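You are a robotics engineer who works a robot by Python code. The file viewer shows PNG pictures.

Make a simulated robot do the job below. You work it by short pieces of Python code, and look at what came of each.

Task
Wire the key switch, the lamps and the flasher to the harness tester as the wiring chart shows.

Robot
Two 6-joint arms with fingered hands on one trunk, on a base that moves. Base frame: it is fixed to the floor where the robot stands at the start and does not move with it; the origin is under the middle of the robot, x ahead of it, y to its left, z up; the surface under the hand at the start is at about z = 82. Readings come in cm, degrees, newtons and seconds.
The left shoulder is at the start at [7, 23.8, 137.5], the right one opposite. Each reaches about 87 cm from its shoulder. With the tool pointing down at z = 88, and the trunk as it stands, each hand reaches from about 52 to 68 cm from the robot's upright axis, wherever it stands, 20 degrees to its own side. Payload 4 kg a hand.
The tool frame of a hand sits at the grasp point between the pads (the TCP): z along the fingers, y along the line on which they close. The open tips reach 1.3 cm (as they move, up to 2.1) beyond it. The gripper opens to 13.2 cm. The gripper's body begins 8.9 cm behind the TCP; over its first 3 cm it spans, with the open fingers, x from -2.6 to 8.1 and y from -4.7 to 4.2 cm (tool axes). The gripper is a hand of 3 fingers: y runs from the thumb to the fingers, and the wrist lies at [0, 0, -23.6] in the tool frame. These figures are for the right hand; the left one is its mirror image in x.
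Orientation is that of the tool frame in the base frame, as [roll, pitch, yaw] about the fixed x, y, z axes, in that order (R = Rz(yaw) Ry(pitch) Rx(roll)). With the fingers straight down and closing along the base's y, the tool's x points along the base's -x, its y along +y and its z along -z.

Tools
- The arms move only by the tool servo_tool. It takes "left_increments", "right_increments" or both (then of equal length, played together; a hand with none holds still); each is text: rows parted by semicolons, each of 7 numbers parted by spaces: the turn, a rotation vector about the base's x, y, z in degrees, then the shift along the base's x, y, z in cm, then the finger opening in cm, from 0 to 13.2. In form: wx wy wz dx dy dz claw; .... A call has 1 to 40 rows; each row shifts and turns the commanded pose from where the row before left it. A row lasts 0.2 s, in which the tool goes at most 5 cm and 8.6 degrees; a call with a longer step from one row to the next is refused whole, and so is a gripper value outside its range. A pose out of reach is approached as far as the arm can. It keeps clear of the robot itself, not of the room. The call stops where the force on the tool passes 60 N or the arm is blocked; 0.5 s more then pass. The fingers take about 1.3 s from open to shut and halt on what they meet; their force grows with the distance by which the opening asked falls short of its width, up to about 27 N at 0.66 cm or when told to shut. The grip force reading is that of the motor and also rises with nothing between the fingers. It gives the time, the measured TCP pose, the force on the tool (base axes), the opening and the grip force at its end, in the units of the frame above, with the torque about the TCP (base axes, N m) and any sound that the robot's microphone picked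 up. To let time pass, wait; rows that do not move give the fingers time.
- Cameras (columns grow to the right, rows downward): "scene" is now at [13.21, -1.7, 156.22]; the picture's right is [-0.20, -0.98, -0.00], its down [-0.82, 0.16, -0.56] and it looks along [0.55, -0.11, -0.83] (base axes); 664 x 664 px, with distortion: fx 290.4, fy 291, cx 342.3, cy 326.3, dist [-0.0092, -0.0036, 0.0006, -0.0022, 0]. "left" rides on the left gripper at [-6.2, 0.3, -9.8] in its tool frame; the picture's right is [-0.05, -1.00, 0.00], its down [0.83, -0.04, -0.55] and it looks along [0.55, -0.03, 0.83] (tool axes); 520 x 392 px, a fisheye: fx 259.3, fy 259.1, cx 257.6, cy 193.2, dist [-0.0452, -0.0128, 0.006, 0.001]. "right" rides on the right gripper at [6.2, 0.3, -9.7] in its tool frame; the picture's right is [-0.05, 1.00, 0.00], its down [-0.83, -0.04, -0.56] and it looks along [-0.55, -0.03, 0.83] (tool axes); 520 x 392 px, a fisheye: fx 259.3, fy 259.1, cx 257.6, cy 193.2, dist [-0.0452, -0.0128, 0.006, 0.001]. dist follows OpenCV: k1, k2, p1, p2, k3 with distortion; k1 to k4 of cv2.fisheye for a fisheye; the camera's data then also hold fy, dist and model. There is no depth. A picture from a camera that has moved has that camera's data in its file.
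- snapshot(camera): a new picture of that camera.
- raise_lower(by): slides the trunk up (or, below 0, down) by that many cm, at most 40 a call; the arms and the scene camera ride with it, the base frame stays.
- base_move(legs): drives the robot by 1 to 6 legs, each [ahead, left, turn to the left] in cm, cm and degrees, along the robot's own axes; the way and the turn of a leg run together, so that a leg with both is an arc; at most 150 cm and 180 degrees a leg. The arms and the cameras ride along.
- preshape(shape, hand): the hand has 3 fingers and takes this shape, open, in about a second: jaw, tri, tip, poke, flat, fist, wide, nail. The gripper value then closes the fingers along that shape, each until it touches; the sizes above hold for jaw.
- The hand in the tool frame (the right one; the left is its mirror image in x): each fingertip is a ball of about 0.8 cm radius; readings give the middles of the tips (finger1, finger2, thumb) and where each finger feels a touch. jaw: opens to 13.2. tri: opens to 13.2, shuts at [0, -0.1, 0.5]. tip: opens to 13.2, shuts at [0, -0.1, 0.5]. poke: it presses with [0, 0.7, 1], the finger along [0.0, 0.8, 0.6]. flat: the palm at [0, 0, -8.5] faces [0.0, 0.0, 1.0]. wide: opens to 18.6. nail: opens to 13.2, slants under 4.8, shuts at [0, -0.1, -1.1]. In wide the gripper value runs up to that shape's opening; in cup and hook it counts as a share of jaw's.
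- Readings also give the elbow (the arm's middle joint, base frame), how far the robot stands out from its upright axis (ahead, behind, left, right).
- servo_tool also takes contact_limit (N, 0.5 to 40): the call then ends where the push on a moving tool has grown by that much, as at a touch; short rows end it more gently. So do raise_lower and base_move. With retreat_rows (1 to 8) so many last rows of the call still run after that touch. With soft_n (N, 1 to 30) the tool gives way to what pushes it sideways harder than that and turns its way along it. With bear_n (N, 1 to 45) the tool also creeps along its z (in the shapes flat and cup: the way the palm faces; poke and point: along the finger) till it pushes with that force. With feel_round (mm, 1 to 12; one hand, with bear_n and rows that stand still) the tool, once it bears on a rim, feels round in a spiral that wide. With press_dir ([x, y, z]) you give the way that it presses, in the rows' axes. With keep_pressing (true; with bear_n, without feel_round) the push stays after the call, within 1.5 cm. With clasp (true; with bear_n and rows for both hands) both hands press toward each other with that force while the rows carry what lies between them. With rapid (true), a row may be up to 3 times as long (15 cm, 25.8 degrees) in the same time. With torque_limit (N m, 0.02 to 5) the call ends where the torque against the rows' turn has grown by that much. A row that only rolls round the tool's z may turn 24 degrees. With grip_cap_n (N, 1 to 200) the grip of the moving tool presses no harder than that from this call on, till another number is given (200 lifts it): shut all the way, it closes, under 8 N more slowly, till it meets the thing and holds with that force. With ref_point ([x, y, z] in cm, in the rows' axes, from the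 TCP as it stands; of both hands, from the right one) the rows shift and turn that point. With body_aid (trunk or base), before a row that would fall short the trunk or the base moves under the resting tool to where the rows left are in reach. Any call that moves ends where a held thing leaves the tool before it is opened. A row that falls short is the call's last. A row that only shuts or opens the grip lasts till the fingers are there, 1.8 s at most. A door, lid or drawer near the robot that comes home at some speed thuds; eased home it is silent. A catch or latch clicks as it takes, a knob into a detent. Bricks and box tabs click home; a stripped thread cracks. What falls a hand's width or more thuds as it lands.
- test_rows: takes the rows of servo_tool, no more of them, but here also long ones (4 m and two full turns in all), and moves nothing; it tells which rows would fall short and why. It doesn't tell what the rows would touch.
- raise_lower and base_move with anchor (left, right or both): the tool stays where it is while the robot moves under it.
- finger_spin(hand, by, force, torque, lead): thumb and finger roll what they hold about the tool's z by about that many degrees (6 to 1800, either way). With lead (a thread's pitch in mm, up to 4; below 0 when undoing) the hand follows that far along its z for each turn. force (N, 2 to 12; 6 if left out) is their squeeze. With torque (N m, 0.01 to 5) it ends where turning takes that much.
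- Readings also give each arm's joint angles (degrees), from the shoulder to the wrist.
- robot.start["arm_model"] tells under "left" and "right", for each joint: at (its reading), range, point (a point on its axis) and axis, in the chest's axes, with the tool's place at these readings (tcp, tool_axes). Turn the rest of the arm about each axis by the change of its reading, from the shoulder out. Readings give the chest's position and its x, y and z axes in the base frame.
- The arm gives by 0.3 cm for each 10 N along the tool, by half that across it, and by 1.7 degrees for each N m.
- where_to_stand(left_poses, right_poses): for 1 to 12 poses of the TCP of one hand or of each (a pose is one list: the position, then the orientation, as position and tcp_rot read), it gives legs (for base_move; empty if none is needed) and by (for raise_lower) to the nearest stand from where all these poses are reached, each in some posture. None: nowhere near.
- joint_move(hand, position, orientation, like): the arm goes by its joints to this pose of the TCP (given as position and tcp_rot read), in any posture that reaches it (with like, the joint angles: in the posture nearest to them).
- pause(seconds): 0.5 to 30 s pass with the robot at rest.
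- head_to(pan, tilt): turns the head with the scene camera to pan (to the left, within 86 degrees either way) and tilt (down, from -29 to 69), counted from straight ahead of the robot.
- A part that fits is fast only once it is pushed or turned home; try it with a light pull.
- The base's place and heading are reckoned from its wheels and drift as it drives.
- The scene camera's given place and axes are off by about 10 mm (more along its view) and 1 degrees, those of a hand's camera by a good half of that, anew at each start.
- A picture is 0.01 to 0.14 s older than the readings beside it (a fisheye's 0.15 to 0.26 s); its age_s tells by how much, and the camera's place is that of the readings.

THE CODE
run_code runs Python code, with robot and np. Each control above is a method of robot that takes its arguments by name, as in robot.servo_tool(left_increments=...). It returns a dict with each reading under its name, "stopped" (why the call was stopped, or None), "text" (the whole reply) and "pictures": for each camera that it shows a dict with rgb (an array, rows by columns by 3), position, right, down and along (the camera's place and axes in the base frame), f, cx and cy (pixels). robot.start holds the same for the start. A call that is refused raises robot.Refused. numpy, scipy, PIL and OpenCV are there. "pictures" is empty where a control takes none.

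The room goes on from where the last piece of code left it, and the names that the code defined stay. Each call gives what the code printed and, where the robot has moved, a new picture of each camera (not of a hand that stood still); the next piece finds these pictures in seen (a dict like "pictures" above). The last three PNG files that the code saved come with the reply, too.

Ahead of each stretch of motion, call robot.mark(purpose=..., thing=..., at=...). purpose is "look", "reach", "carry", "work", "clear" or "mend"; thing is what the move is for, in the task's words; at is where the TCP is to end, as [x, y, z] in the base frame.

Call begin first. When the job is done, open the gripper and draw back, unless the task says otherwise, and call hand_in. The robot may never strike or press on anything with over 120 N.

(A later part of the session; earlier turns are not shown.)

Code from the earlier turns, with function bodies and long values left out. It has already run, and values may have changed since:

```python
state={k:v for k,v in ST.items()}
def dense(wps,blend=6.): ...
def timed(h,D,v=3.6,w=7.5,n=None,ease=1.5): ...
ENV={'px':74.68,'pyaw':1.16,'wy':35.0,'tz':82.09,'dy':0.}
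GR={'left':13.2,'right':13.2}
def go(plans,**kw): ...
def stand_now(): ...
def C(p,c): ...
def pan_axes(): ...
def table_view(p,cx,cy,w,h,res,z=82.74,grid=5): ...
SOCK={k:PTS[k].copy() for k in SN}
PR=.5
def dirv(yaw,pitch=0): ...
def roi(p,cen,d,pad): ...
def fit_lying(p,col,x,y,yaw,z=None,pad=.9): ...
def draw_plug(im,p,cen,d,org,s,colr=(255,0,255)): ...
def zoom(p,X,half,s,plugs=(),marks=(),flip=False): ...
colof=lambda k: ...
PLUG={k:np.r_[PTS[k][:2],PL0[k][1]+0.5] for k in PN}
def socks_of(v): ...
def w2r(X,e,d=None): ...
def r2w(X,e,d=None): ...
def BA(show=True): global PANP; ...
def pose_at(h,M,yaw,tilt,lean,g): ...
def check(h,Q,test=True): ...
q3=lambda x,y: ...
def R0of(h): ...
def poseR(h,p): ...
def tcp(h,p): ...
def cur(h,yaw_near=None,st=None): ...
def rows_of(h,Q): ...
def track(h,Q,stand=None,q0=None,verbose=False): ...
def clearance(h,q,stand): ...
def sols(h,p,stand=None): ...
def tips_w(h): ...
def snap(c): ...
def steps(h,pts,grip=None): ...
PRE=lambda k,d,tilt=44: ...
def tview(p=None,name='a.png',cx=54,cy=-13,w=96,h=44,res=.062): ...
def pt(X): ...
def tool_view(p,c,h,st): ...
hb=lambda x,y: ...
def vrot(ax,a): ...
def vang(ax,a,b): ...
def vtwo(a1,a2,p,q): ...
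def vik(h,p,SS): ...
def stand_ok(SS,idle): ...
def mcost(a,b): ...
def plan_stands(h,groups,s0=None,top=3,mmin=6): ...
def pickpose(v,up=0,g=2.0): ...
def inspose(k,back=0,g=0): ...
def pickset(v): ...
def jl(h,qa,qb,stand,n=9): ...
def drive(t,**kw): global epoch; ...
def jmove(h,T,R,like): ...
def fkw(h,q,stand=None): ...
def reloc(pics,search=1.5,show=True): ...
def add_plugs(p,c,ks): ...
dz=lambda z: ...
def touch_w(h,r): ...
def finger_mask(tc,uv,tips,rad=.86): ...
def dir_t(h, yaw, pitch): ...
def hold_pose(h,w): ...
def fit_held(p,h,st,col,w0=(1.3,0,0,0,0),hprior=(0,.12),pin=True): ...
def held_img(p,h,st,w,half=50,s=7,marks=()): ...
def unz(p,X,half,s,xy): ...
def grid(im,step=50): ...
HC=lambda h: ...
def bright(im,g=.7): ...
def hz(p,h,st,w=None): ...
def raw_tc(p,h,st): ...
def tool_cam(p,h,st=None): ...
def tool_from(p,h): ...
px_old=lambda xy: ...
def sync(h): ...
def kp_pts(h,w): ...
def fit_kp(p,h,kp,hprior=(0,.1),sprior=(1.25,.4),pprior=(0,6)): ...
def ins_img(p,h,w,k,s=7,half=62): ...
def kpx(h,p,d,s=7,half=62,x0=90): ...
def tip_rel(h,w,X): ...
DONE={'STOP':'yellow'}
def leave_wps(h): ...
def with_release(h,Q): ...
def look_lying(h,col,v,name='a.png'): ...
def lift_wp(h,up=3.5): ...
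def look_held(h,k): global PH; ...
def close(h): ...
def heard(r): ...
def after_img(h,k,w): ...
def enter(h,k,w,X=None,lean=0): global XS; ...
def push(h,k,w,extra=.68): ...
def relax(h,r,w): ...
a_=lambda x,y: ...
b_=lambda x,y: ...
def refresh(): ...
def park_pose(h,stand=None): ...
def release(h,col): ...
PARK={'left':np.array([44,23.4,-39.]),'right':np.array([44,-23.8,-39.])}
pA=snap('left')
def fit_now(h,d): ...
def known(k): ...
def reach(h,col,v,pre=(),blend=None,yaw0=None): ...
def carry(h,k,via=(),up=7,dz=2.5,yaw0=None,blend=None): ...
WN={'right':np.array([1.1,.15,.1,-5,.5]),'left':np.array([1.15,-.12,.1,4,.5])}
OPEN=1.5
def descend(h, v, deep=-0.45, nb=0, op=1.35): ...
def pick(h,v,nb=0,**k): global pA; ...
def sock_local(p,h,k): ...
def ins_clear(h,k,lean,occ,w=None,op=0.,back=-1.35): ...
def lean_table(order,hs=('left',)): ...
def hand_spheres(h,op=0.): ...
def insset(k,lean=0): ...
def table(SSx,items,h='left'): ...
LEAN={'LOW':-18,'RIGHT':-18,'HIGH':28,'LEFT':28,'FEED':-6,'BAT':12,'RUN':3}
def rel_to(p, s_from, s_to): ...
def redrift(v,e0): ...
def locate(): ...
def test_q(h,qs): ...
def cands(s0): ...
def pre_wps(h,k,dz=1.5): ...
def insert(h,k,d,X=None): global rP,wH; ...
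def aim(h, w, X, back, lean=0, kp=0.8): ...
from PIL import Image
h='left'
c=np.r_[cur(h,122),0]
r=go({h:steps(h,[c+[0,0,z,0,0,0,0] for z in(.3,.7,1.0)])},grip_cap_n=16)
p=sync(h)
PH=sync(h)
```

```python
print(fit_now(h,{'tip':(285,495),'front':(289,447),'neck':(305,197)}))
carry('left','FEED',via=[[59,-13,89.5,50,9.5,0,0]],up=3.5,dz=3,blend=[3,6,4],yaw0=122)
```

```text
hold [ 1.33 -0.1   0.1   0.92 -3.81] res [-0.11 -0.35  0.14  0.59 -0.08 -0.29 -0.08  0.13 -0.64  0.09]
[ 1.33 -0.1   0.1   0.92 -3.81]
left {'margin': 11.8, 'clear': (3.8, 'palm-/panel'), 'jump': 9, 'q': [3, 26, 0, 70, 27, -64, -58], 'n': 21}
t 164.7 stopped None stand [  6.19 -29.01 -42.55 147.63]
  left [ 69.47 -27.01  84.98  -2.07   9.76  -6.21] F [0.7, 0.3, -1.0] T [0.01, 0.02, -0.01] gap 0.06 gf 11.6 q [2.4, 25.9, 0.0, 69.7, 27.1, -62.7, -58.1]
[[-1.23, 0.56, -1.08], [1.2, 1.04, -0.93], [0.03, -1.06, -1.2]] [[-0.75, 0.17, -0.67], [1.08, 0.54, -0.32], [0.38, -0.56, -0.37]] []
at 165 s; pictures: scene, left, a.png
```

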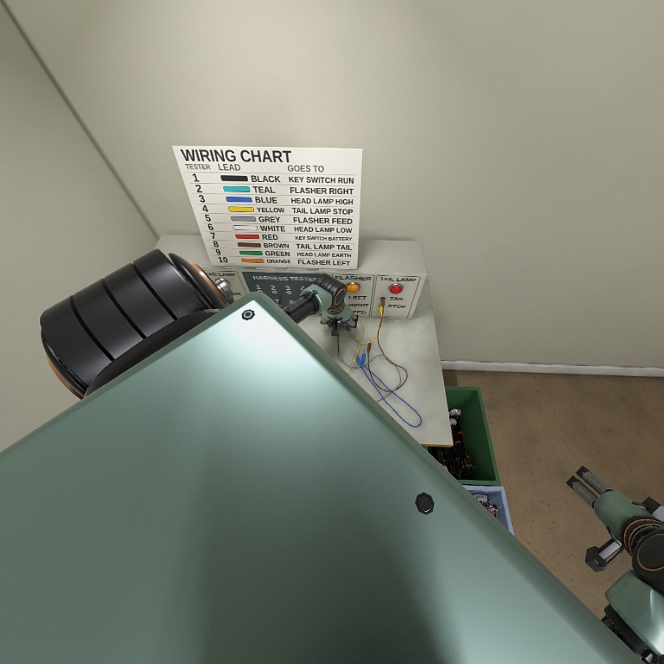

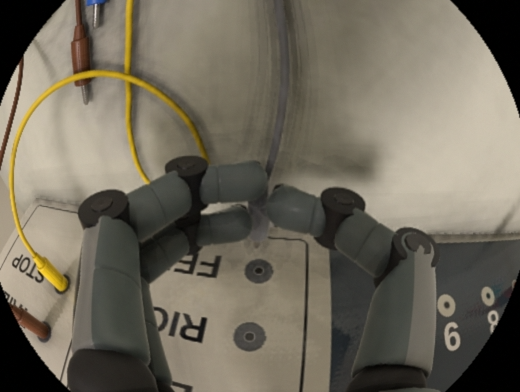

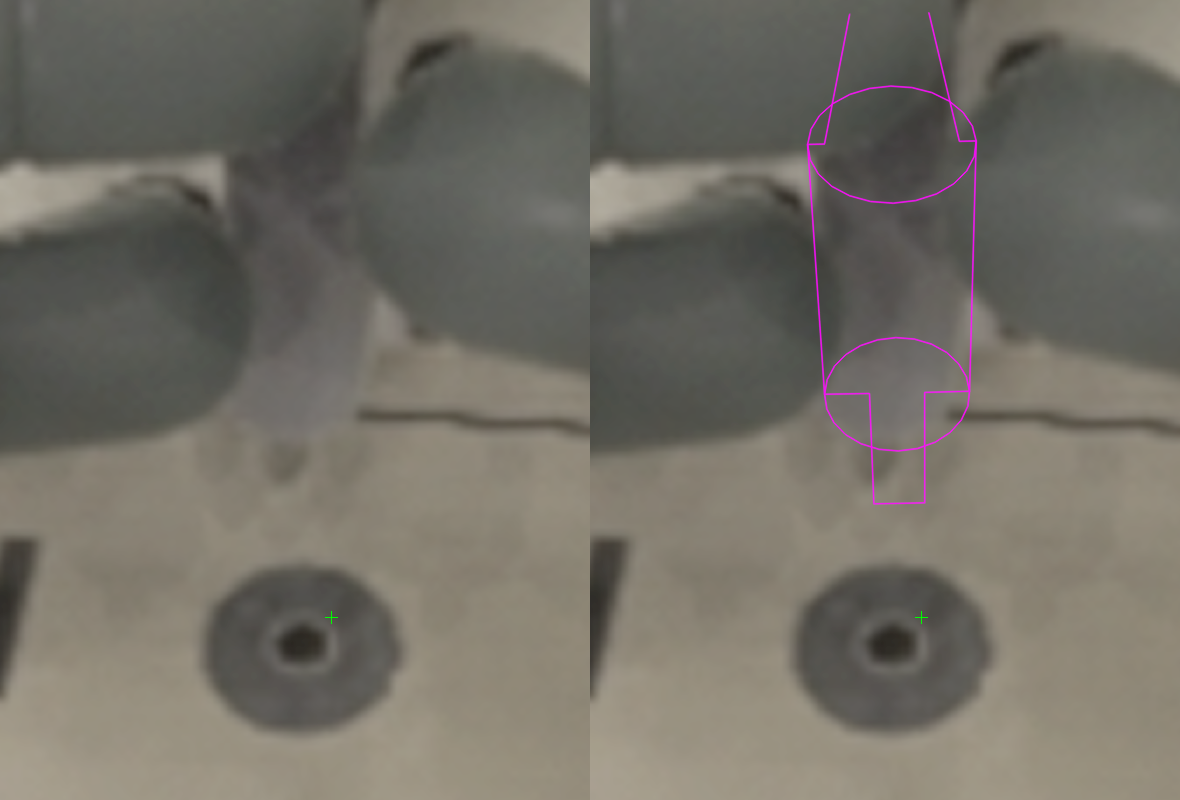

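```python
insert('left','FEED',{'tip':(285,486),'front':(289,441),'neck':(305,197)})
```

```text
hold [ 1.32 -0.1   0.1   0.9  -4.95] res [-0.1  -0.33  0.13  0.58 -0.07 -0.29 -0.09  0.12 -0.83  0.09]
panel shift [ 0.16 -0.23  0.2 ] ['8', 'RIGHT', 'FEED'] rms 0.5
tip rel [-1.51 -0.16 -0.63]
t 166.8 stopped None stand [  6.14 -29.05 -42.55 147.63]
  left [ 71.39 -27.14  85.32   1.58  13.39  -6.42] F [-3.1, -1.6, 0.9] T [0.04, -0.06, -0.03] gap 0.04 gf 16.6 q [3.2, 25.8, 0.0, 68.9, 24.0, -59.5, -53.5]
entered [ 0.6   0.16 -0.1 ] []
t 168.5 stopped None stand [  5.85 -29.13 -42.55 147.64]
  left [ 72.05 -27.09  85.43   1.61  13.08  -6.43] F [-14.0, 0.1, 3.6] T [0.0, -0.13, 0.0] gap 0.0 gf 24.6 q [5.4, 25.8, 0.0, 65.8, 24.7, -59.3, -54.9]
pushed [ 1.26  0.28 -0.12] ['heard: snap'] [[-1.24, 0.56, -1.12], [1.2, 1.04, -0.93], [0.03, -1.06, -1.2]]
t 169.3 stopped None stand [  6.25 -29.09 -42.55 147.56]
  left [ 72.03 -27.08  85.44   1.46  13.49  -6.42] F [-3.7, -0.5, 1.3] T [-0.02, -0.03, 0.0] gap 0.0 gf 24.9 q [4.5, 25.9, 0.0, 67.1, 24.3, -59.3, -54.3]
relaxed [ 1.1   0.18 -0.05] []
SEATED
at 170 s; pictures: scene, left, a.png
```

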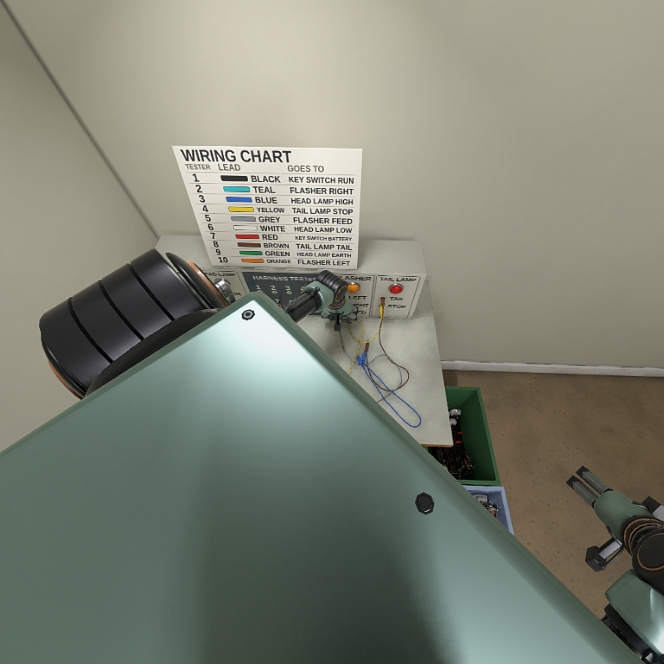

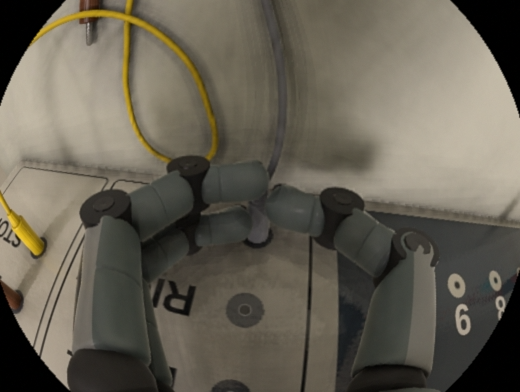

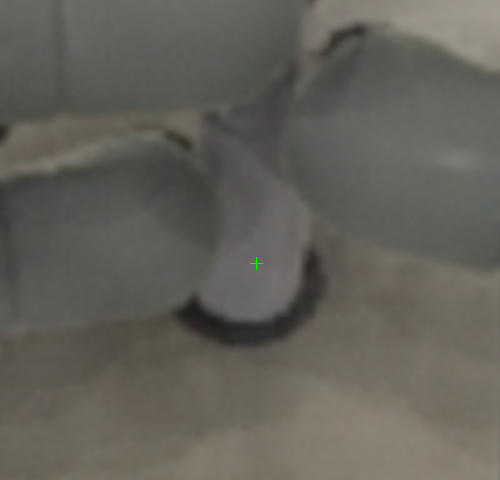

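```python
print(PLUG); print(known('tealA'),known('tealB'),stand_now(),LEAN)
print([j['range'] for j in robot.start['arm_model']['left']['joints']] if 'joints' in robot.start['arm_model']['left'] else robot.start['arm_model']['left'])
```

```text
{'yellowA': array([ 49.3, -28.6,  88. ]), 'yellowB': array([ 69.15, -18.04,  86.9 ]), 'tealA': array([  63.55,    6.67, -104.  ]), 'tealB': array([  59.71,    7.62, -103.5 ]), 'redA': array([55.82, 14.75, 79.91]), 'redB': array([51.78, 15.42, 81.56]), 'greenA': array([ 52.48,  30.61, 147.28]), 'greenB': array([ 50.48,  27.07, 147.36]), 'orangeA': array([ 41.27,  26.17, 104.33]), 'orangeB': array([ 37.41,  25.14, 104.47]), 'blackA': array([ 52.5 , -20.22, -62.71]), 'blackB': array([ 48.94, -22.17, -63.64]), 'whiteA': array([  40.72,  -14.2 , -150.87]), 'whiteB': array([  38.58,  -10.74, -150.31]), 'blueA': array([ 60.3, -37.5,  42. ]), 'blueB': array([ 57.8, -34.7,  42. ]), 'brownA': array([ 63.3, -39.2,  -5. ]), 'brownB': array([ 62.51, -45.57,  -0.99]), 'greyA': array([ 46.75, -33.35, 120.86]), 'greyB': array([ 43.63, -35.15, 121.83])}
[  63.28    6.72 -103.04] [  59.42    7.63 -102.54] (np.float64(6.25005140021142), np.float64(-29.090743075662743), np.float64(-42.54810785672251), np.float64(147.56)) {'LOW': -18, 'RIGHT': -18, 'HIGH': 28, 'LEFT': 28, 'FEED': -6, 'BAT': 12, 'RUN': 3}
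{'at': [51.49, -0.02, 0.0, 51.69, -0.04, -103.09, 89.96], 'range': [[-66.0, 170.0], [-23.0, 147.0], [0.0, 0.0], [2.0, 144.0], [-164.0, 164.0], [-115.0, 115.0], [-172.0, 172.0]], 'point': [[6.63, 16.92, 0.05], [6.63, 23.9, 0.04], [14.17, 23.89, -5.93], [33.63, 23.87, -17.5], [44.14, 23.87, -18.09], [65.01, 23.87, -13.14], [65.04, 23.86, -18.64]], 'axis': [[0.0, -1.0, 0.0009], [0.6205, 0.0007, 0.7842], [0.0, 0.0, 0.0], [-0.0003, -1.0, 0.0011], [-0.973, 0.0, -0.2307], [-0.0001, -1.0, 0.0004], [-0.0043, 0.0004, 1.0]], 'slides': [False, False, False, False, False, False, False], 'tcp': [65.11, 23.86, -36.77], 'tool_axes': [[-1.0, 0.0007, -0.0043], [0.0007, 1.0, -0.0004], [0.0043, -0.0004, -1.0]]}
at 170 s; pictures: none, as the robot has not moved
```

```python
print(PARK)
def plan_seq(h,jobs,s0=None,q70=None,top=3,mmin=6,allow_carry_drive=False):
    # jobs: list of (pick v, socket, lean); one stand per job; cost in seconds
    s0=np.array(s0 if s0 is not None else stand_now()); SS=cands(s0); idle='left' if h=='right' else 'right'
    ok=stand_ok(SS,idle); ok[(np.abs(SS-s0).sum(1)<1e-6)]=True; SS=SS[ok]
    q70=state[h+'_joint angles'][6] if q70 is None else q70
    info=[]
    for v_,k,L in jobs:
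        a=[vik(h,p,SS) for p in pickset(v_)]; b=[vik(h,p,SS) for p in insset(k,L)]
        m=np.min([x[0] for x in a+b],0); info.append((m,a[0][1][:,6],b[0][1][:,6]))
    prev=np.array([s0]); cost=np.zeros(1); pq=np.array([q70]); paths=[[]]
    for m,qa,qb in info:
        b=np.where(m>=mmin)[0]
        if not len(b): print('none',len(paths[0]),m.max()); return
        if len(b)>2500: b=b[np.argsort(-m[b])[:2500]]
        Cc=cost[:,None]+2.5*mcost(prev[:,None],SS[b][None])+np.abs(pq[:,None]-qa[b][None])*.02
        j=Cc.argmin(0); cost=Cc.min(0)+np.abs(qa[b]-qb[b])*.02+.15*np.maximum(16-m[b],0)
        paths=[paths[jj]+[bb] for jj,bb in zip(j,b)]; prev=SS[b]; pq=qb[b]
    for i in np.argsort(cost)[:top]:
        print(h,'cost %.1f'%cost[i])
        for (v_,k,L),(m,qa,qb),s in zip(jobs,info,paths[i]): print('   ',k,np.round(SS[s],1).tolist(),'m%d'%m[s],'q7 %d->%d'%(qa[s],qb[s]))
    return [SS[s] for s in paths[int(np.argmin(cost))]]
J=[(known('tealA'),'RIGHT',-18),(known('whiteA'),'6',-10),(known('whiteB'),'LOW',-18)]
plan_seq('left',J,top=2)
plan_seq('left',J[:1],top=2)
plan_seq('right',[(a,b,0) for a,b,c in J],q70=0,top=2)
plan_seq('right',[(a,b,0) for a,b,c in J[:2]],q70=0,top=2)
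```

```text
{'left': array([ 44. ,  23.4, -39. ]), 'right': array([ 44. , -23.8, -39. ])}
left cost 30.5
    RIGHT [16.0, -11.6, -45.0, 147.6] m11 q7 -160->-43
    6 [14.0, -21.6, -30.0, 147.6] m15 q7 147->-63
    LOW [14.0, -21.6, -30.0, 147.6] m16 q7 148->-92
left cost 30.5
    RIGHT [16.0, -11.6, -45.0, 147.6] m11 q7 -160->-43
    6 [10.0, -15.6, -35.0, 147.6] m13 q7 152->-60
    LOW [10.0, -15.6, -35.0, 147.6] m16 q7 153->-84
left cost 9.1
    RIGHT [6.3, -29.1, -42.5, 147.6] m9 q7 147->-57
left cost 9.1
    RIGHT [16.0, -11.6, -45.0, 147.6] m11 q7 -160->-43
none 0 -17.134988818077346
none 0 -17.134988818077346
at 170 s; pictures: none, as the robot has not moved
```

```python
h='left'; v=known('tealA'); v[2]+=360
release(h,'grey')
g=pickpose(v,7.5,OPEN)+[-1.5,0,0,0,0,0,0]
robot.mark(purpose='reach',thing='teal lead',at=tcp(h,pickpose(v)).tolist())
s=np.r_[cur(h,0),GR[h]]
Q=timed(h,dense([s]+leave_wps(h)+[[59,-10,96,120,9.5,0,OPEN],g+[-1,-1,3,-20,0,0,0],g],[1.5,4,10,3]),v=3.6,w=8.2)
assert check(h,Q)
r=go({h:Q}); p=sync(h)
Image.fromarray(bright(np.array(Image.fromarray(p['rgb']).resize((1300,980),Image.LANCZOS)))).save('a.png')
```

```text
released [[-1.22, 1.68, -1.19], [1.21, 1.64, -1.08], [0.06, -1.89, -1.16]] []
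left {'margin': -999.0, 'clear': (1.1, 'fin/panel'), 'jump': 45, 'q': [-48, 68, 0, 65, 111, -41, 161], 'n': 35}
left hand would fall short: row 25, 28 (row 25: the arm can't take that pose from this posture; short by 1.2 cm and 8.0 degrees; another posture of the arm reaches the last pose; with body_aid the robot looks for a place from which the rows are in reach)
left fingertips at the last pose, as now bent (base frame): [[60.3, 9.3, 90.4], [59.8, 7.0, 90.8], [63.4, 7.3, 90.7]]
Traceback (most recent call last):
  File "code93", line 7, in <module>
    assert check(h,Q)
           ~~~~~^^^^^
AssertionError
at 171 s; pictures: scene, left
```

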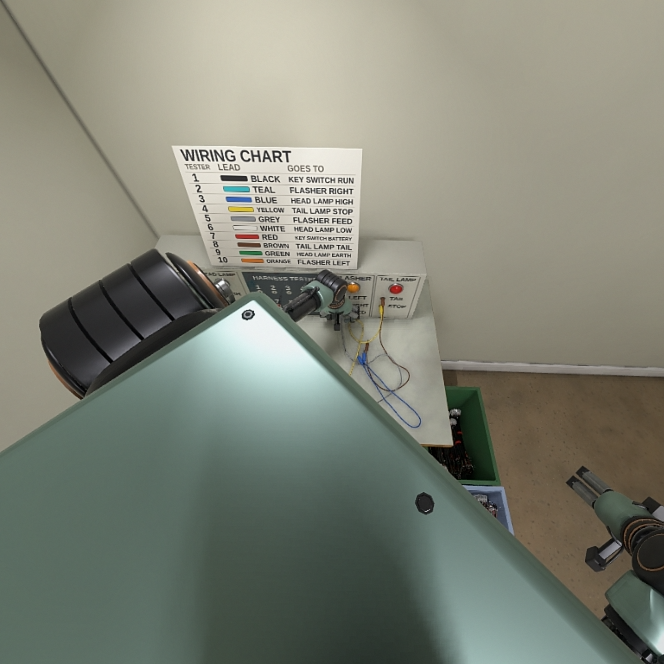

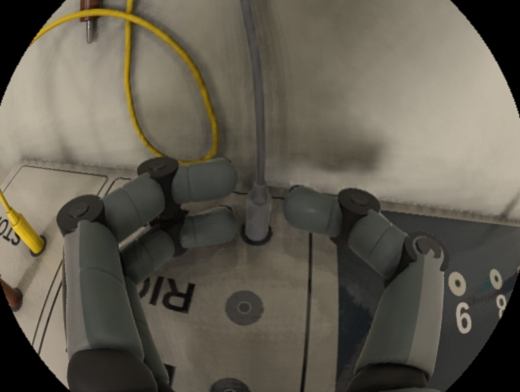

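```python
track(h,Q,verbose=True)
for p_ in [pickpose(v,0),pickpose(v,2.6),pickpose(v,7),pickpose(known('tealB')+[0,0,360],0),pickpose(known('tealB')+[0,0,360],7)]:
    print(vik(h,p_,np.array([stand_now()])))
```

```text
0 [ 72.5 -27.   85.4   1.5  13.4  -6.4   1.7] [  5  26   0  66  24 -59 -55] 37 0.8 fin/panel
1 [ 72.3 -27.   86.5   1.5  13.4  -6.4   1.7] [  4  27   0  69  25 -61 -54] 38 1.1 fin/panel
2 [ 69.7 -27.1  88.7   1.5  13.4  -6.4   1.7] [ -2  28   0  81  24 -66 -48] 39 3.7 fin/panel
3 [ 67.2 -26.4  90.1   6.9  13.2  -6.1   1.7] [ -7  29   0  89  22 -69 -39] 40 5.7 fin/panel
4 [ 66.6 -25.2  90.6  14.9  12.9  -5.7   1.7] [ -8  29   0  91  21 -72 -29] 40 5.8 fin/panel
5 [ 66.  -24.1  91.   22.9  12.7  -5.2   1.7] [-10  30   0  93  20 -74 -20] 41 5.8 fin/panel
6 [ 65.4 -22.9  91.4  30.9  12.4  -4.8   1.7] [-11  31   0  95  19 -76 -11] 39 5.8 fin/panel
7 [ 64.9 -21.7  91.8  38.9  12.2  -4.4   1.6] [-12  32   0  96  20 -79  -3] 36 5.9 fin/panel
8 [ 64.3 -20.6  92.2  46.9  11.9  -3.9   1.6] [-13  33   0  98  20 -81   6] 34 6.0 fin/panel
9 [ 63.7 -19.4  92.6  54.9  11.6  -3.5   1.6] [-14  35   0  99  22 -83  14] 32 6.1 fin/panel
10 [ 63.1 -18.3  93.   62.8  11.4  -3.1   1.6] [-15  37   0  99  24 -84  23] 31 6.4 fin/panel
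11 [ 62.6 -17.1  93.5  70.8  11.1  -2.7   1.6] [-16  39   0 100  27 -85  31] 30 6.7 fin/panel
12 [ 62.  -16.   93.9  78.8  10.9  -2.2   1.6] [-18  42   0 101  30 -86  40] 29 7.0 fin/panel
13 [ 61.4 -14.8  94.3  86.8  10.6  -1.8   1.6] [-19  45   0 101  34 -86  49] 29 7.5 fin/panel
14 [ 60.8 -13.7  94.7  94.7  10.3  -1.4   1.5] [-22  49   0 102  39 -85  58] 30 7.9 fin/panel
15 [ 60.3 -12.5  95.1 102.7  10.1  -0.9   1.5] [-24  53   0 102  44 -83  67] 32 8.2 fin/panel
16 [ 59.8 -11.4  95.4 110.7   9.8  -0.6   1.5] [-27  57   0 103  49 -80  75] 35 8.5 fin/panel
17 [ 59.5 -10.2  95.6 118.6   9.7  -0.3   1.5] [-31  61   0 102  54 -76  83] 35 8.5 cam/panel
18 [ 59.3  -9.1  95.7 126.6   9.6  -0.1   1.5] [-34  66   0 101  59 -71  91] 32 7.7 cam/panel
19 [ 59.3  -7.9  95.6 134.6   9.5  -0.    1.5] [-37  69   0 100  64 -67  98] 29 6.8 cam/panel
20 [ 59.4  -6.8  95.4 142.6   9.5   0.    1.5] [-40  72   0  98  69 -62 104] 26 6.0 cam/panel
21 [ 59.5  -5.6  95.2 150.6   9.5   0.    1.5] [-43  75   0  96  74 -58 109] 23 5.2 cam/panel
22 [ 59.7  -4.5  95.  158.5   9.5   0.    1.5] [-47  78   0  94  79 -53 114] 19 4.5 cam/panel
23 [ 59.8  -3.4  94.8 166.5   9.5   0.    1.5] [-51  82   0  92  85 -48 118] 15 4.0 cam/panel
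24 [ 59.9  -2.2  94.6 174.5   9.5   0.    1.5] [-56  85   0  90  93 -42 121] 10 3.6 cam/panel
25 no ik [ 60.07  -1.09  94.39 182.48   9.5    0.     1.5 ]
26 no ik [ 60.21   0.05  94.18 190.46   9.5    0.     1.5 ]
27 no ik [ 60.34   1.18  93.98 198.44   9.5    0.     1.5 ]
28 no ik [ 60.48   2.32  93.77 206.42   9.5    0.     1.5 ]
29 no ik [ 60.62   3.46  93.56 214.4    9.5    0.     1.5 ]
30 no ik [ 60.75   4.6   93.36 222.38   9.5    0.     1.5 ]
31 [ 60.9   5.7  93.2 230.4   9.5   0.    1.5] [-70  87   0  76 138 -30 131] -4 5.2 cam/panel
32 [ 61.1   6.7  92.7 238.3   9.5   0.    1.5] [-63  81   0  73 129 -34 141] 3 5.8 wrist/chart
33 [ 61.5   7.1  91.6 246.3   9.5   0.    1.5] [-55  74   0  70 119 -38 151] 11 5.9 wrist/chart
34 [ 61.9   7.5  90.4 254.3   9.5   0.    1.5] [-49  69   0  66 113 -41 158] 14 5.9 thumb/panel
35 [ 62.    7.7  90.  257.    9.5   0.    1.5] [-48  68   0  65 111 -41 161] 11 5.7 thumb/panel
(array([9.91]), array([[-16.22,  50.03,  -0.  ,  36.16,  89.8 , -53.22, 147.17]]))
(array([17.96]), array([[-26.08,  54.93,  -0.  ,  47.66,  94.73, -51.41, 153.99]]))
(array([12.28]), array([[-41.89,  65.42,  -0.  ,  61.01, 107.4 , -45.41, 159.72]]))
(array([18.14]), array([[-29.53,  51.69,  -0.  ,  47.92,  96.11, -47.3 , 151.56]]))
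(array([10.38]), array([[-55.62,  69.61,  -0.  ,  68.54, 118.68, -35.54, 157.52]]))
at 171 s; pictures: none, as the robot has not moved
```

```python
import itertools
g=pickpose(v,6.5,OPEN)+[-1.2,0,0,0,0,0,0]
out=[]
for x,y,z,yw in itertools.product((57,60),(-14,-9),(90.5,92),(150,180)):
    Qx=timed(h,dense([s]+leave_wps(h)+[[x,y,z,yw,9.5,0,OPEN],g+[0,-1,.8,-8,0,0,0],g],[1.5,4,10,3]),v=3.6,w=8.2)
    t=track(h,Qx); out.append((t['margin'],x,y,z,yw,t['jump'],t['n']))
for o in sorted(out)[::-1][:8]: print(o)
```

```text
(11.7, 60, -9, 92, 180, 11, 35)
(11.7, 60, -9, 92, 150, 11, 35)
(11.7, 60, -9, 90.5, 180, 11, 35)
(11.7, 60, -9, 90.5, 150, 11, 35)
(11.7, 60, -14, 92, 180, 11, 35)
(11.7, 60, -14, 92, 150, 11, 35)
(11.7, 60, -14, 90.5, 180, 11, 35)
(11.7, 60, -14, 90.5, 150, 11, 35)
at 171 s; pictures: none, as the robot has not moved
```

```python
Q=timed(h,dense([s]+leave_wps(h)+[[60,-12,91.5,150,9.5,0,OPEN],g+[0,-1,.8,-8,0,0,0],g],[1.5,4,10,3]),v=3.6,w=8.2)
assert check(h,Q)
r=go({h:Q}); p=sync(h)
Image.fromarray(bright(np.array(Image.fromarray(p['rgb']).resize((1300,980),Image.LANCZOS)))).save('a.png')
```

```text
left {'margin': 11.7, 'clear': (1.1, 'fin/panel'), 'jump': 11, 'q': [-42, 64, 0, 62, 106, -44, 160], 'n': 35}
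t 180.0 stopped None stand [  6.24 -28.95 -42.55 147.76]
  left [  61.88    7.51   89.03 -103.17    9.6     0.2 ] F [-1.1, -0.8, 0.2] T [0.0, -0.01, 0.03] gap 1.66 gf 0.1 q [-44.4, 65.1, 0.0, 63.3, 108.1, -42.7, 160.0]
at 180 s; pictures: scene, left, a.png
```

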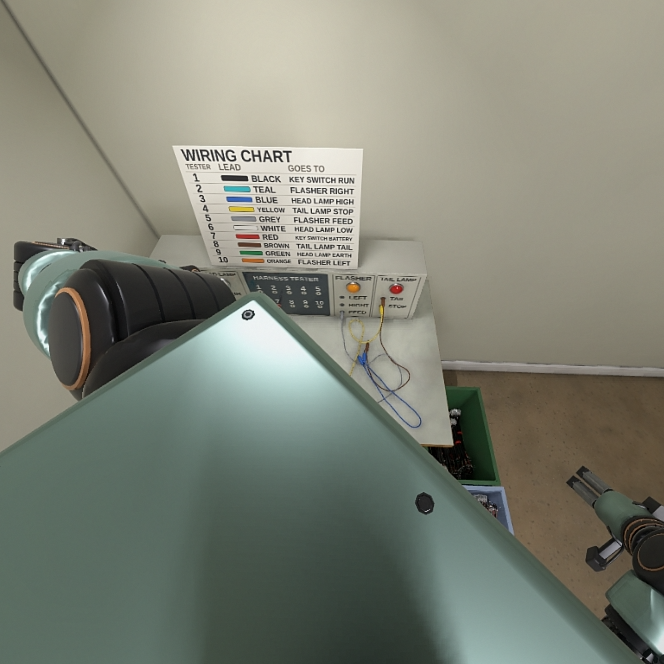

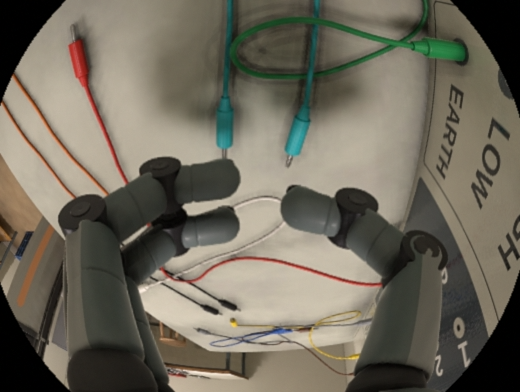

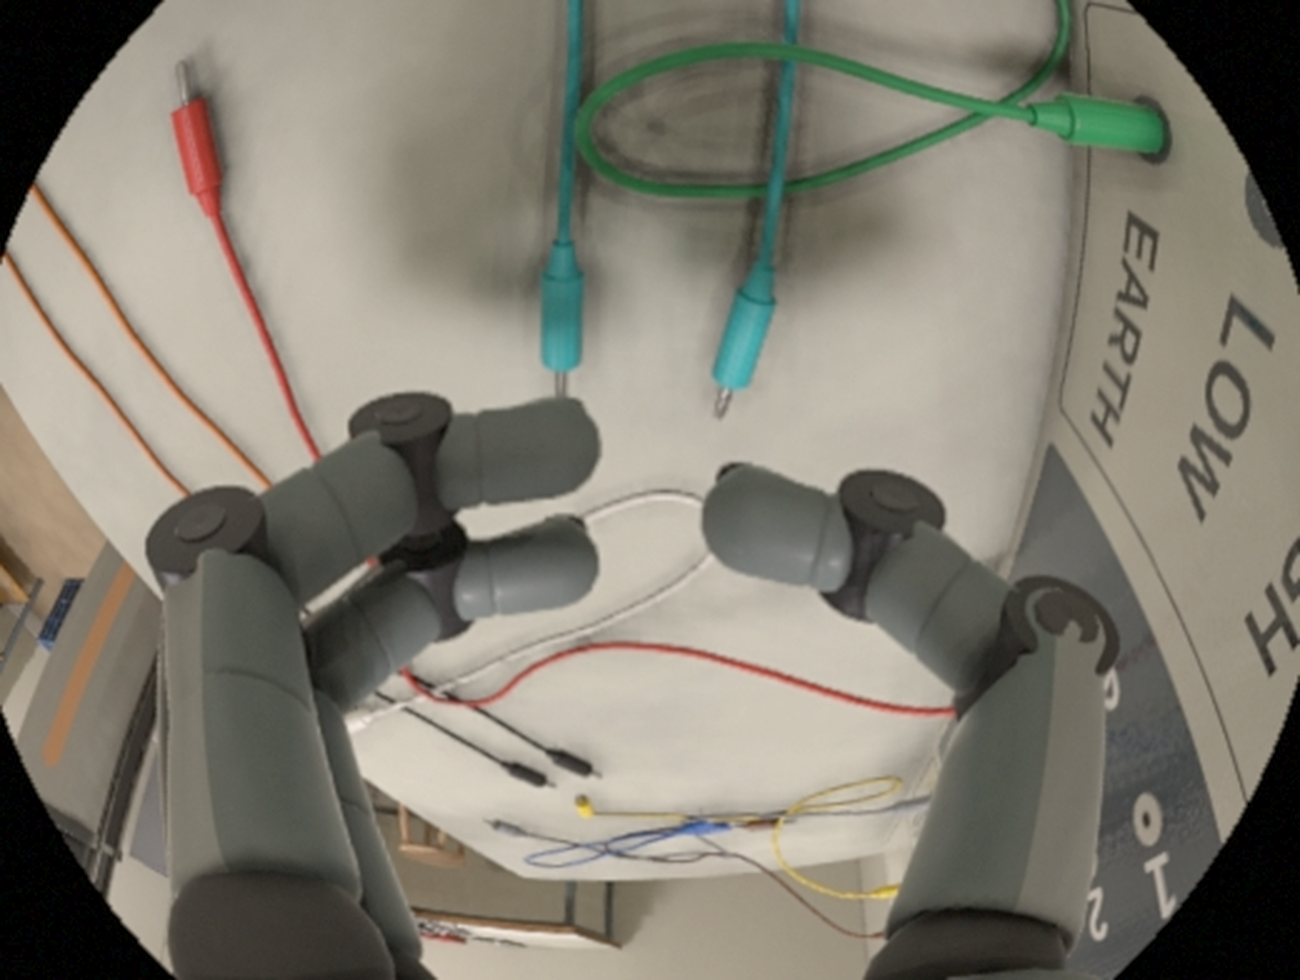

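```python
pc=C(p,h)
vA,qA=fit_lying(pc,'teal',63.3,6.7,247); vB,qB=fit_lying(pc,'teal',59.4,7.6,257); print(vA,qA,vB,qB)
d=vA[:2]-vB[:2]; print('along',d@dirv(vB[2])[:2],'left',d@dirv(vB[2]+90)[:2])
cen=np.r_[(vA[:2]+vB[:2])/2,ENV['tz']+PR]
Image.fromarray(bright(zoom(pc,cen,80,5,[(np.r_[w[:2],ENV['tz']+PR],dirv(w[2])) for w in(vA,vB)]))).save('a.png')
```

```text
[ 64.11   5.94 250.63] 0.9804597537982231 [ 59.67   7.3  255.08] 0.9850146025434459
along 0.1659292499025837 left 4.6427463658780725
at 180 s; pictures: a.png
```

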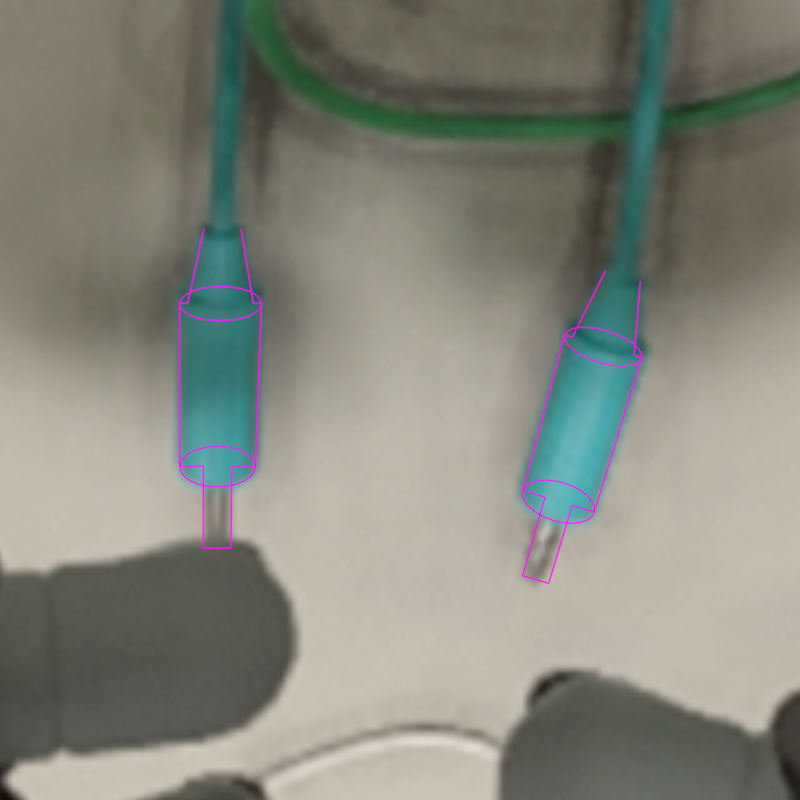

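```python
PLUG['tealA']=vA-[0,0,360]
def hover(h,col,v,yaw0=None):
    g=pickpose(v,2.6,OPEN); robot.mark(purpose='reach',thing=col+' lead',at=tcp(h,pickpose(v)).tolist())
    s=np.r_[cur(h,v[2] if yaw0 is None else yaw0),GR[h]]
    Q=timed(h,dense([s,g+[0,0,1.2,0,0,0,0],g],[1]),v=2.5); assert check(h,Q)
    go({h:Q}); return look_lying(h,col,v)
v=hover(h,'teal',vB)
if np.abs(v-vB)[:2].max()<.5 and abs(v[2]-vB[2])<4:
    pick(h,v,nb=.3)
    Image.fromarray(pA['rgb'][110:300,130:400]).resize((1080,760),Image.LANCZOS).save('a.png')
```

```text
left {'margin': 11.3, 'clear': (5.6, 'fin/table'), 'jump': 4, 'q': [-35, 56, 0, 55, 98, -46, 155], 'n': 4}
t 181.4 stopped None stand [  6.24 -28.97 -42.55 147.76]
  left [  59.87    8.7    85.16 -104.83    9.5    -0.2 ] F [-0.7, 0.1, -0.4] T [-0.01, 0.04, 0.01] gap 1.66 gf 0.2 q [-35.4, 56.2, 0.0, 54.6, 99.4, -46.3, 153.7]
plug [ 59.59   7.53 255.2 ] q 0.99 moved [-0.08  0.23  0.12]
t 183.0 stopped None stand [  6.14 -28.98 -42.55 147.56]
  left [  59.85    8.76   82.18 -104.82    9.3     1.09] F [-1.2, -1.1, 5.3] T [0.1, 0.06, 0.02] gap 1.46 gf 0.1 q [-27.5, 50.7, 0.0, 45.4, 96.1, -47.2, 147.0]
  off [ 0.05 -0.03 -0.21  0.11 -0.14  0.1 ] tips z [82.79 83.06 83.08] touch [[58.72, 10.74, 82.0], None, None]
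  closed [[-1.2, 0.95, -1.2], [1.18, 1.0, -1.1], [-0.03, -1.12, -1.2]] F [0.0, 0.6, 4.4] gf 8.0 [[59.18, 10.33, 82.05], [58.98, 7.93, 82.5], [60.09, 8.47, 82.4]]
at 184 s; pictures: scene, left, a.png
```

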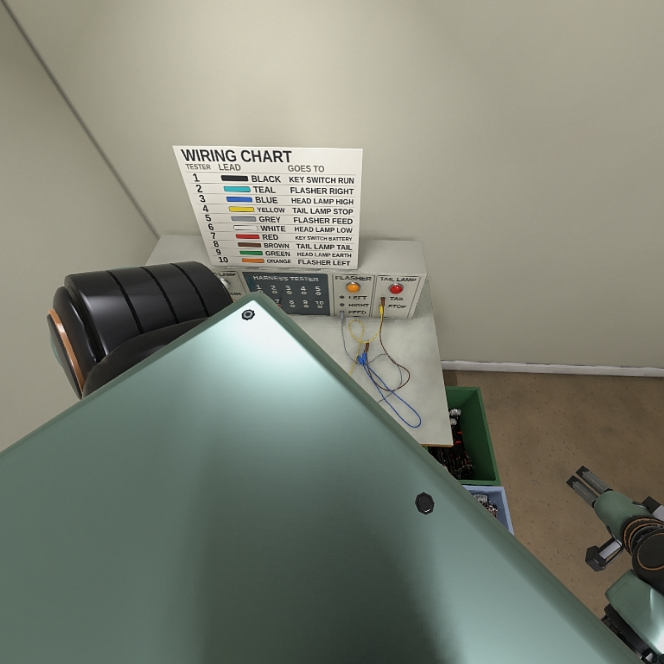

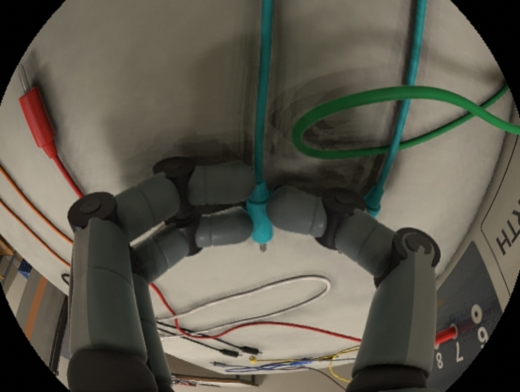

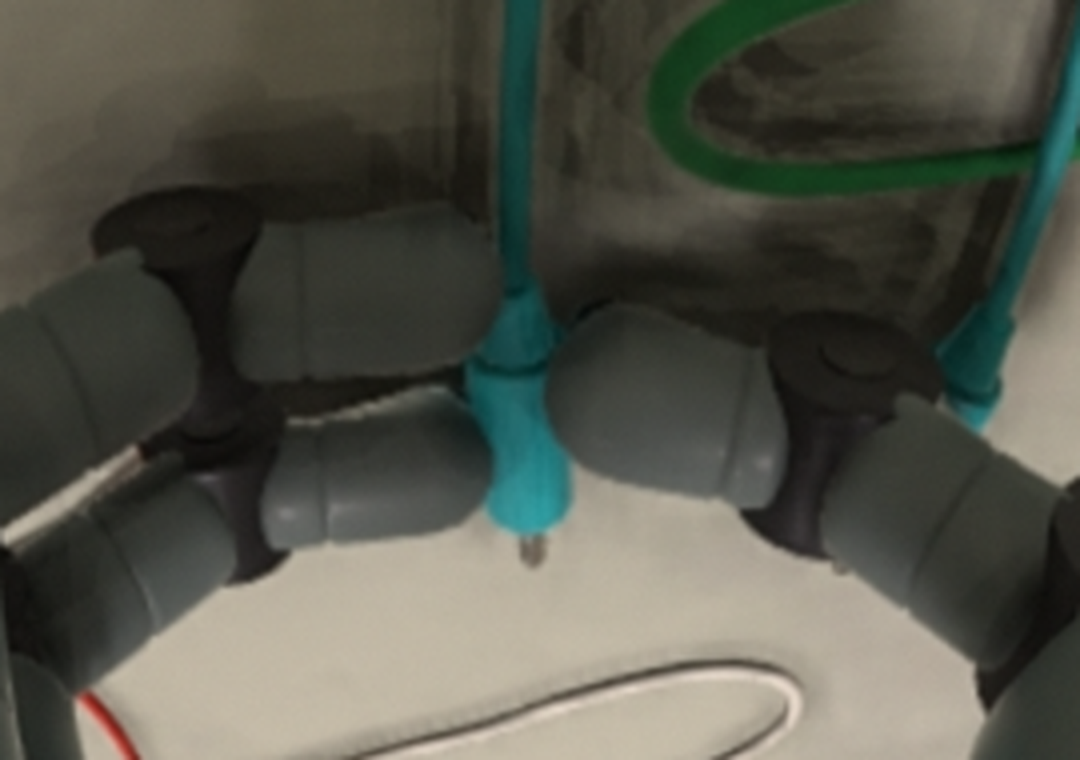

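```python
carry('left','RIGHT',via=[[58.5,-9,92,150,9.5,0,0]],up=6.5,dz=2,blend=[4,10,4],yaw0=255)
```

```text
left {'margin': 15.3, 'clear': (3.8, 'palm-/panel'), 'jump': 11, 'q': [-5, 34, 0, 79, 45, -58, -58], 'n': 39}
t 192.5 stopped None stand [  6.2  -29.03 -42.55 147.56]
  left [ 69.22 -26.92  88.7   -2.08  10.33 -18.32] F [0.3, 0.2, 0.6] T [0.0, -0.01, -0.01] gap 0.29 gf 10.8 q [-5.7, 34.5, 0.0, 78.6, 46.5, -56.3, -59.1]
[[-1.22, 0.82, -1.14], [1.16, 1.06, -1.0], [-0.03, -1.12, -1.2]] [[-0.93, 0.3, -0.68], [0.96, 0.38, -0.7], [0.23, -0.48, -0.78]] []
at 193 s; pictures: scene, left, a.png
```

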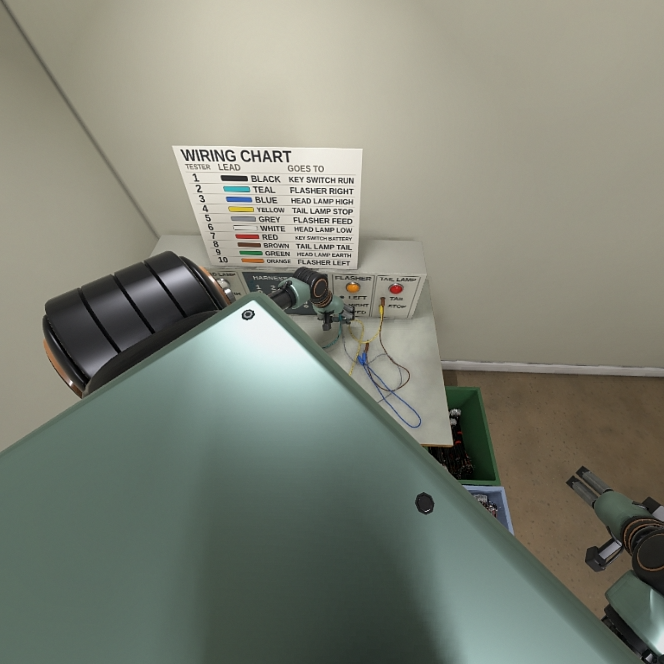

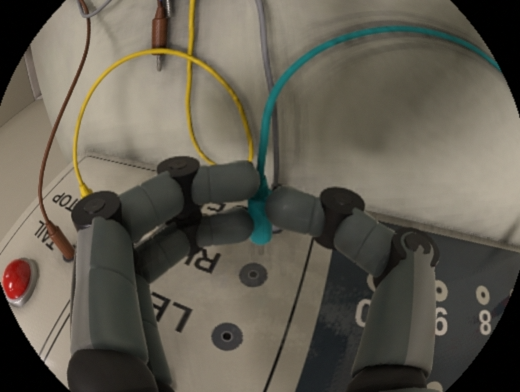

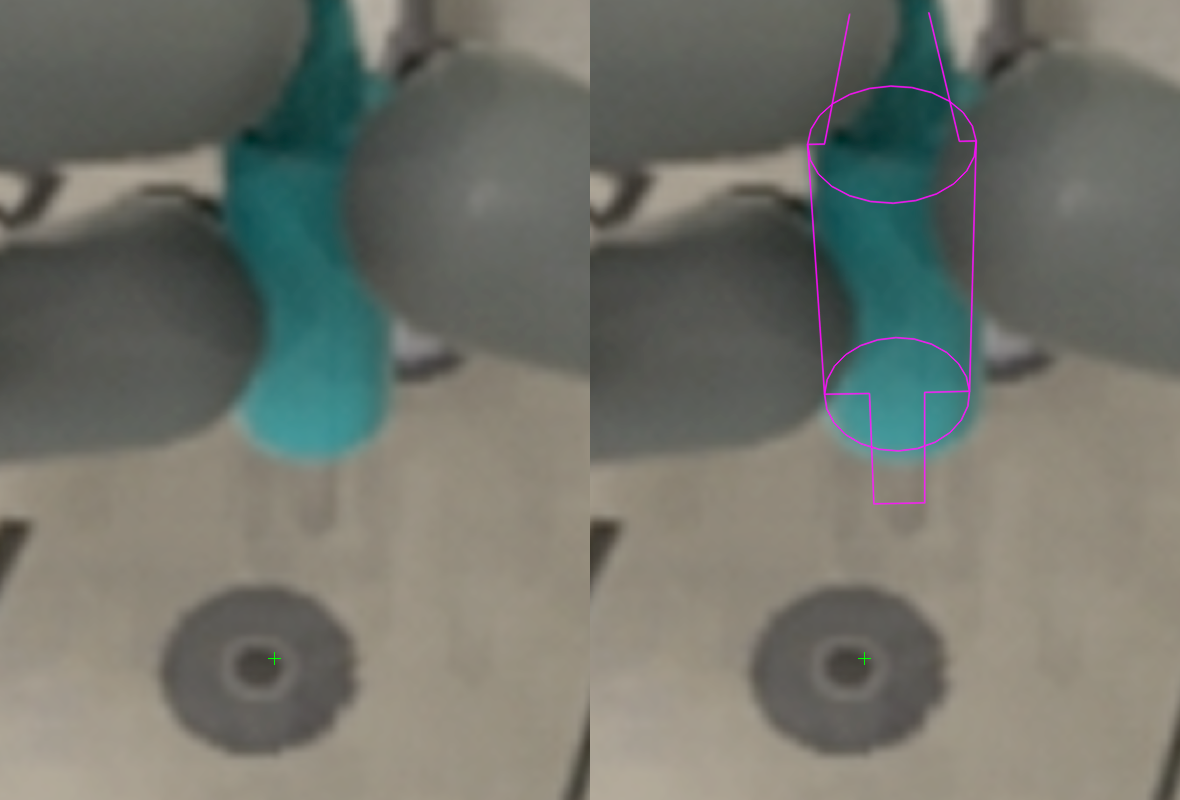

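```python
d={'tip':(317,533),'front':(314,463),'neck':(303,157)}
w=fit_now(h,d); print(ins_clear(h,'RIGHT',-18,list(DONE),w=w),ins_clear(h,'RIGHT',-18,list(DONE),w=w,op=.7),aim(h,w,SOCK['RIGHT'],0,-18))
Image.fromarray(np.hstack([ins_img(PH,h,None,'RIGHT')[:800,140:730],ins_img(PH,h,w,'RIGHT')[:800,140:730]])).save('a.png')
```

```text
hold [ 1.05 -0.09  0.13  4.65  4.18] res [ 0.1  -0.1  -0.16  0.07  0.15  0.04 -0.01 -0.34  0.7   0.46]
((0.6129880274129731, 'lamp'), 0.4108118589024472) ((0.523918325906336, 'lamp'), 0.4675468420249791) [ 71.22 -27.06  89.13  -2.65   7.66 -17.94   0.  ]
at 193 s; pictures: a.png
```

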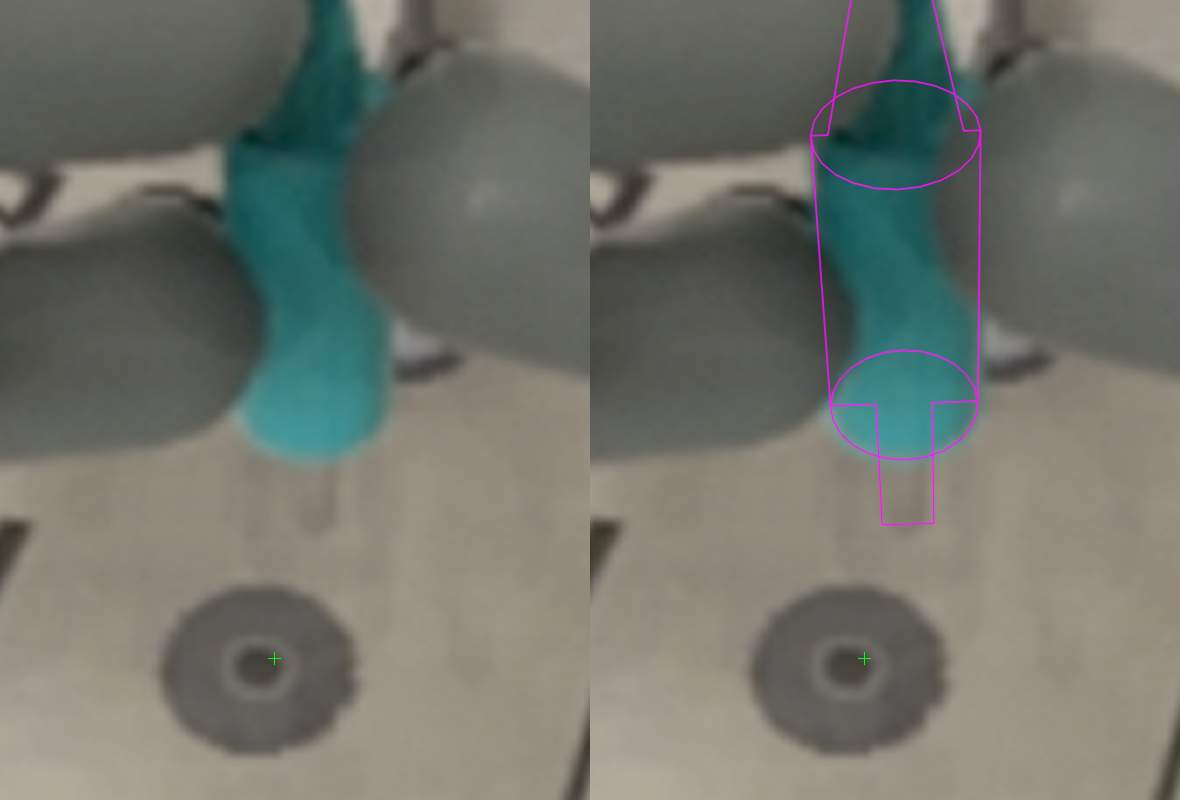

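```python
insert('left','RIGHT',d)
```

```text
hold [ 1.05 -0.09  0.13  4.65  4.18] res [ 0.1  -0.1  -0.16  0.07  0.15  0.04 -0.01 -0.34  0.7   0.46]
panel shift [ 0.11 -0.11  0.06] ['8', 'LEFT', 'RIGHT'] rms 0.3
tip rel [-1.88  0.42 -0.32]
t 194.7 stopped None stand [  6.06 -29.04 -42.55 147.65]
  left [ 71.6  -27.13  89.13  -2.82   7.56 -17.75] F [-3.9, -0.7, -0.3] T [0.01, -0.01, 0.03] gap 0.28 gf 15.9 q [0.9, 34.6, 0.0, 71.5, 49.3, -60.7, -64.9]
entered [ 0.56  0.03 -0.08] []
t 196.5 stopped None stand [  6.12 -29.06 -42.55 147.52]
  left [ 72.57 -26.97  89.21  -2.75   7.35 -17.76] F [-10.1, -1.3, -0.8] T [0.01, 0.0, 0.05] gap 0.11 gf 24.8 q [3.4, 34.5, 0.0, 68.0, 49.9, -61.1, -67.0]
pushed [1.62 0.03 0.03] ['heard: snap'] [[-1.16, 0.82, -1.12], [1.16, 1.06, -1.0], [0.01, -0.97, -1.08]]
t 197.6 stopped None stand [  6.29 -29.11 -42.55 147.65]
  left [ 72.53 -27.06  89.24  -2.76   7.57 -18.05] F [-1.2, 1.1, -1.0] T [0.0, 0.07, 0.05] gap 0.1 gf 18.9 q [2.7, 34.7, 0.0, 69.1, 49.7, -60.9, -66.3]
relaxed [ 1.35 -0.02 -0.02] []
SEATED
at 198 s; pictures: scene, left, a.png
```

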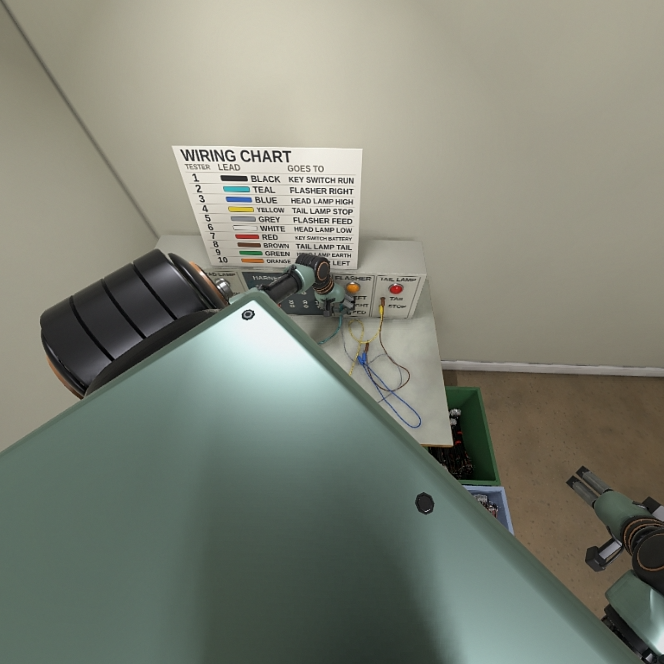

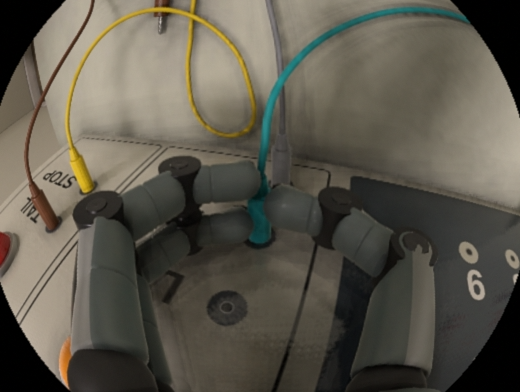

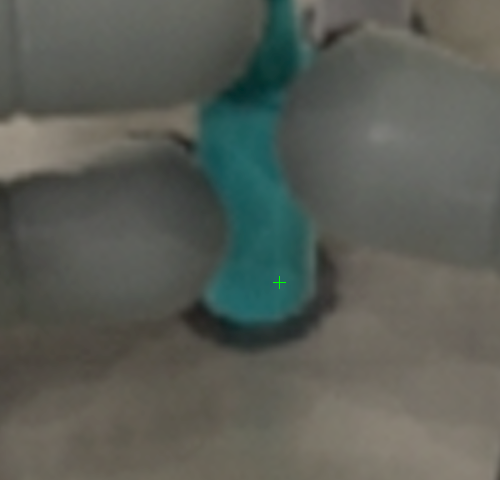

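```python
release(h,'teal')
p=tview(cx=54,cy=-38,w=40,h=42,res=.04)
pl=snap('left'); im,f=table_view(C(pl,'left'),60,-30,40,30,.04,z=ENV['tz']+.4); Image.fromarray(bright(im)).save('b.png')
```

```text
released [[-1.15, 1.7, -1.05], [1.17, 1.68, -1.11], [0.03, -1.82, -1.16]] []
at 199 s; pictures: scene, left, a.png, b.png
```

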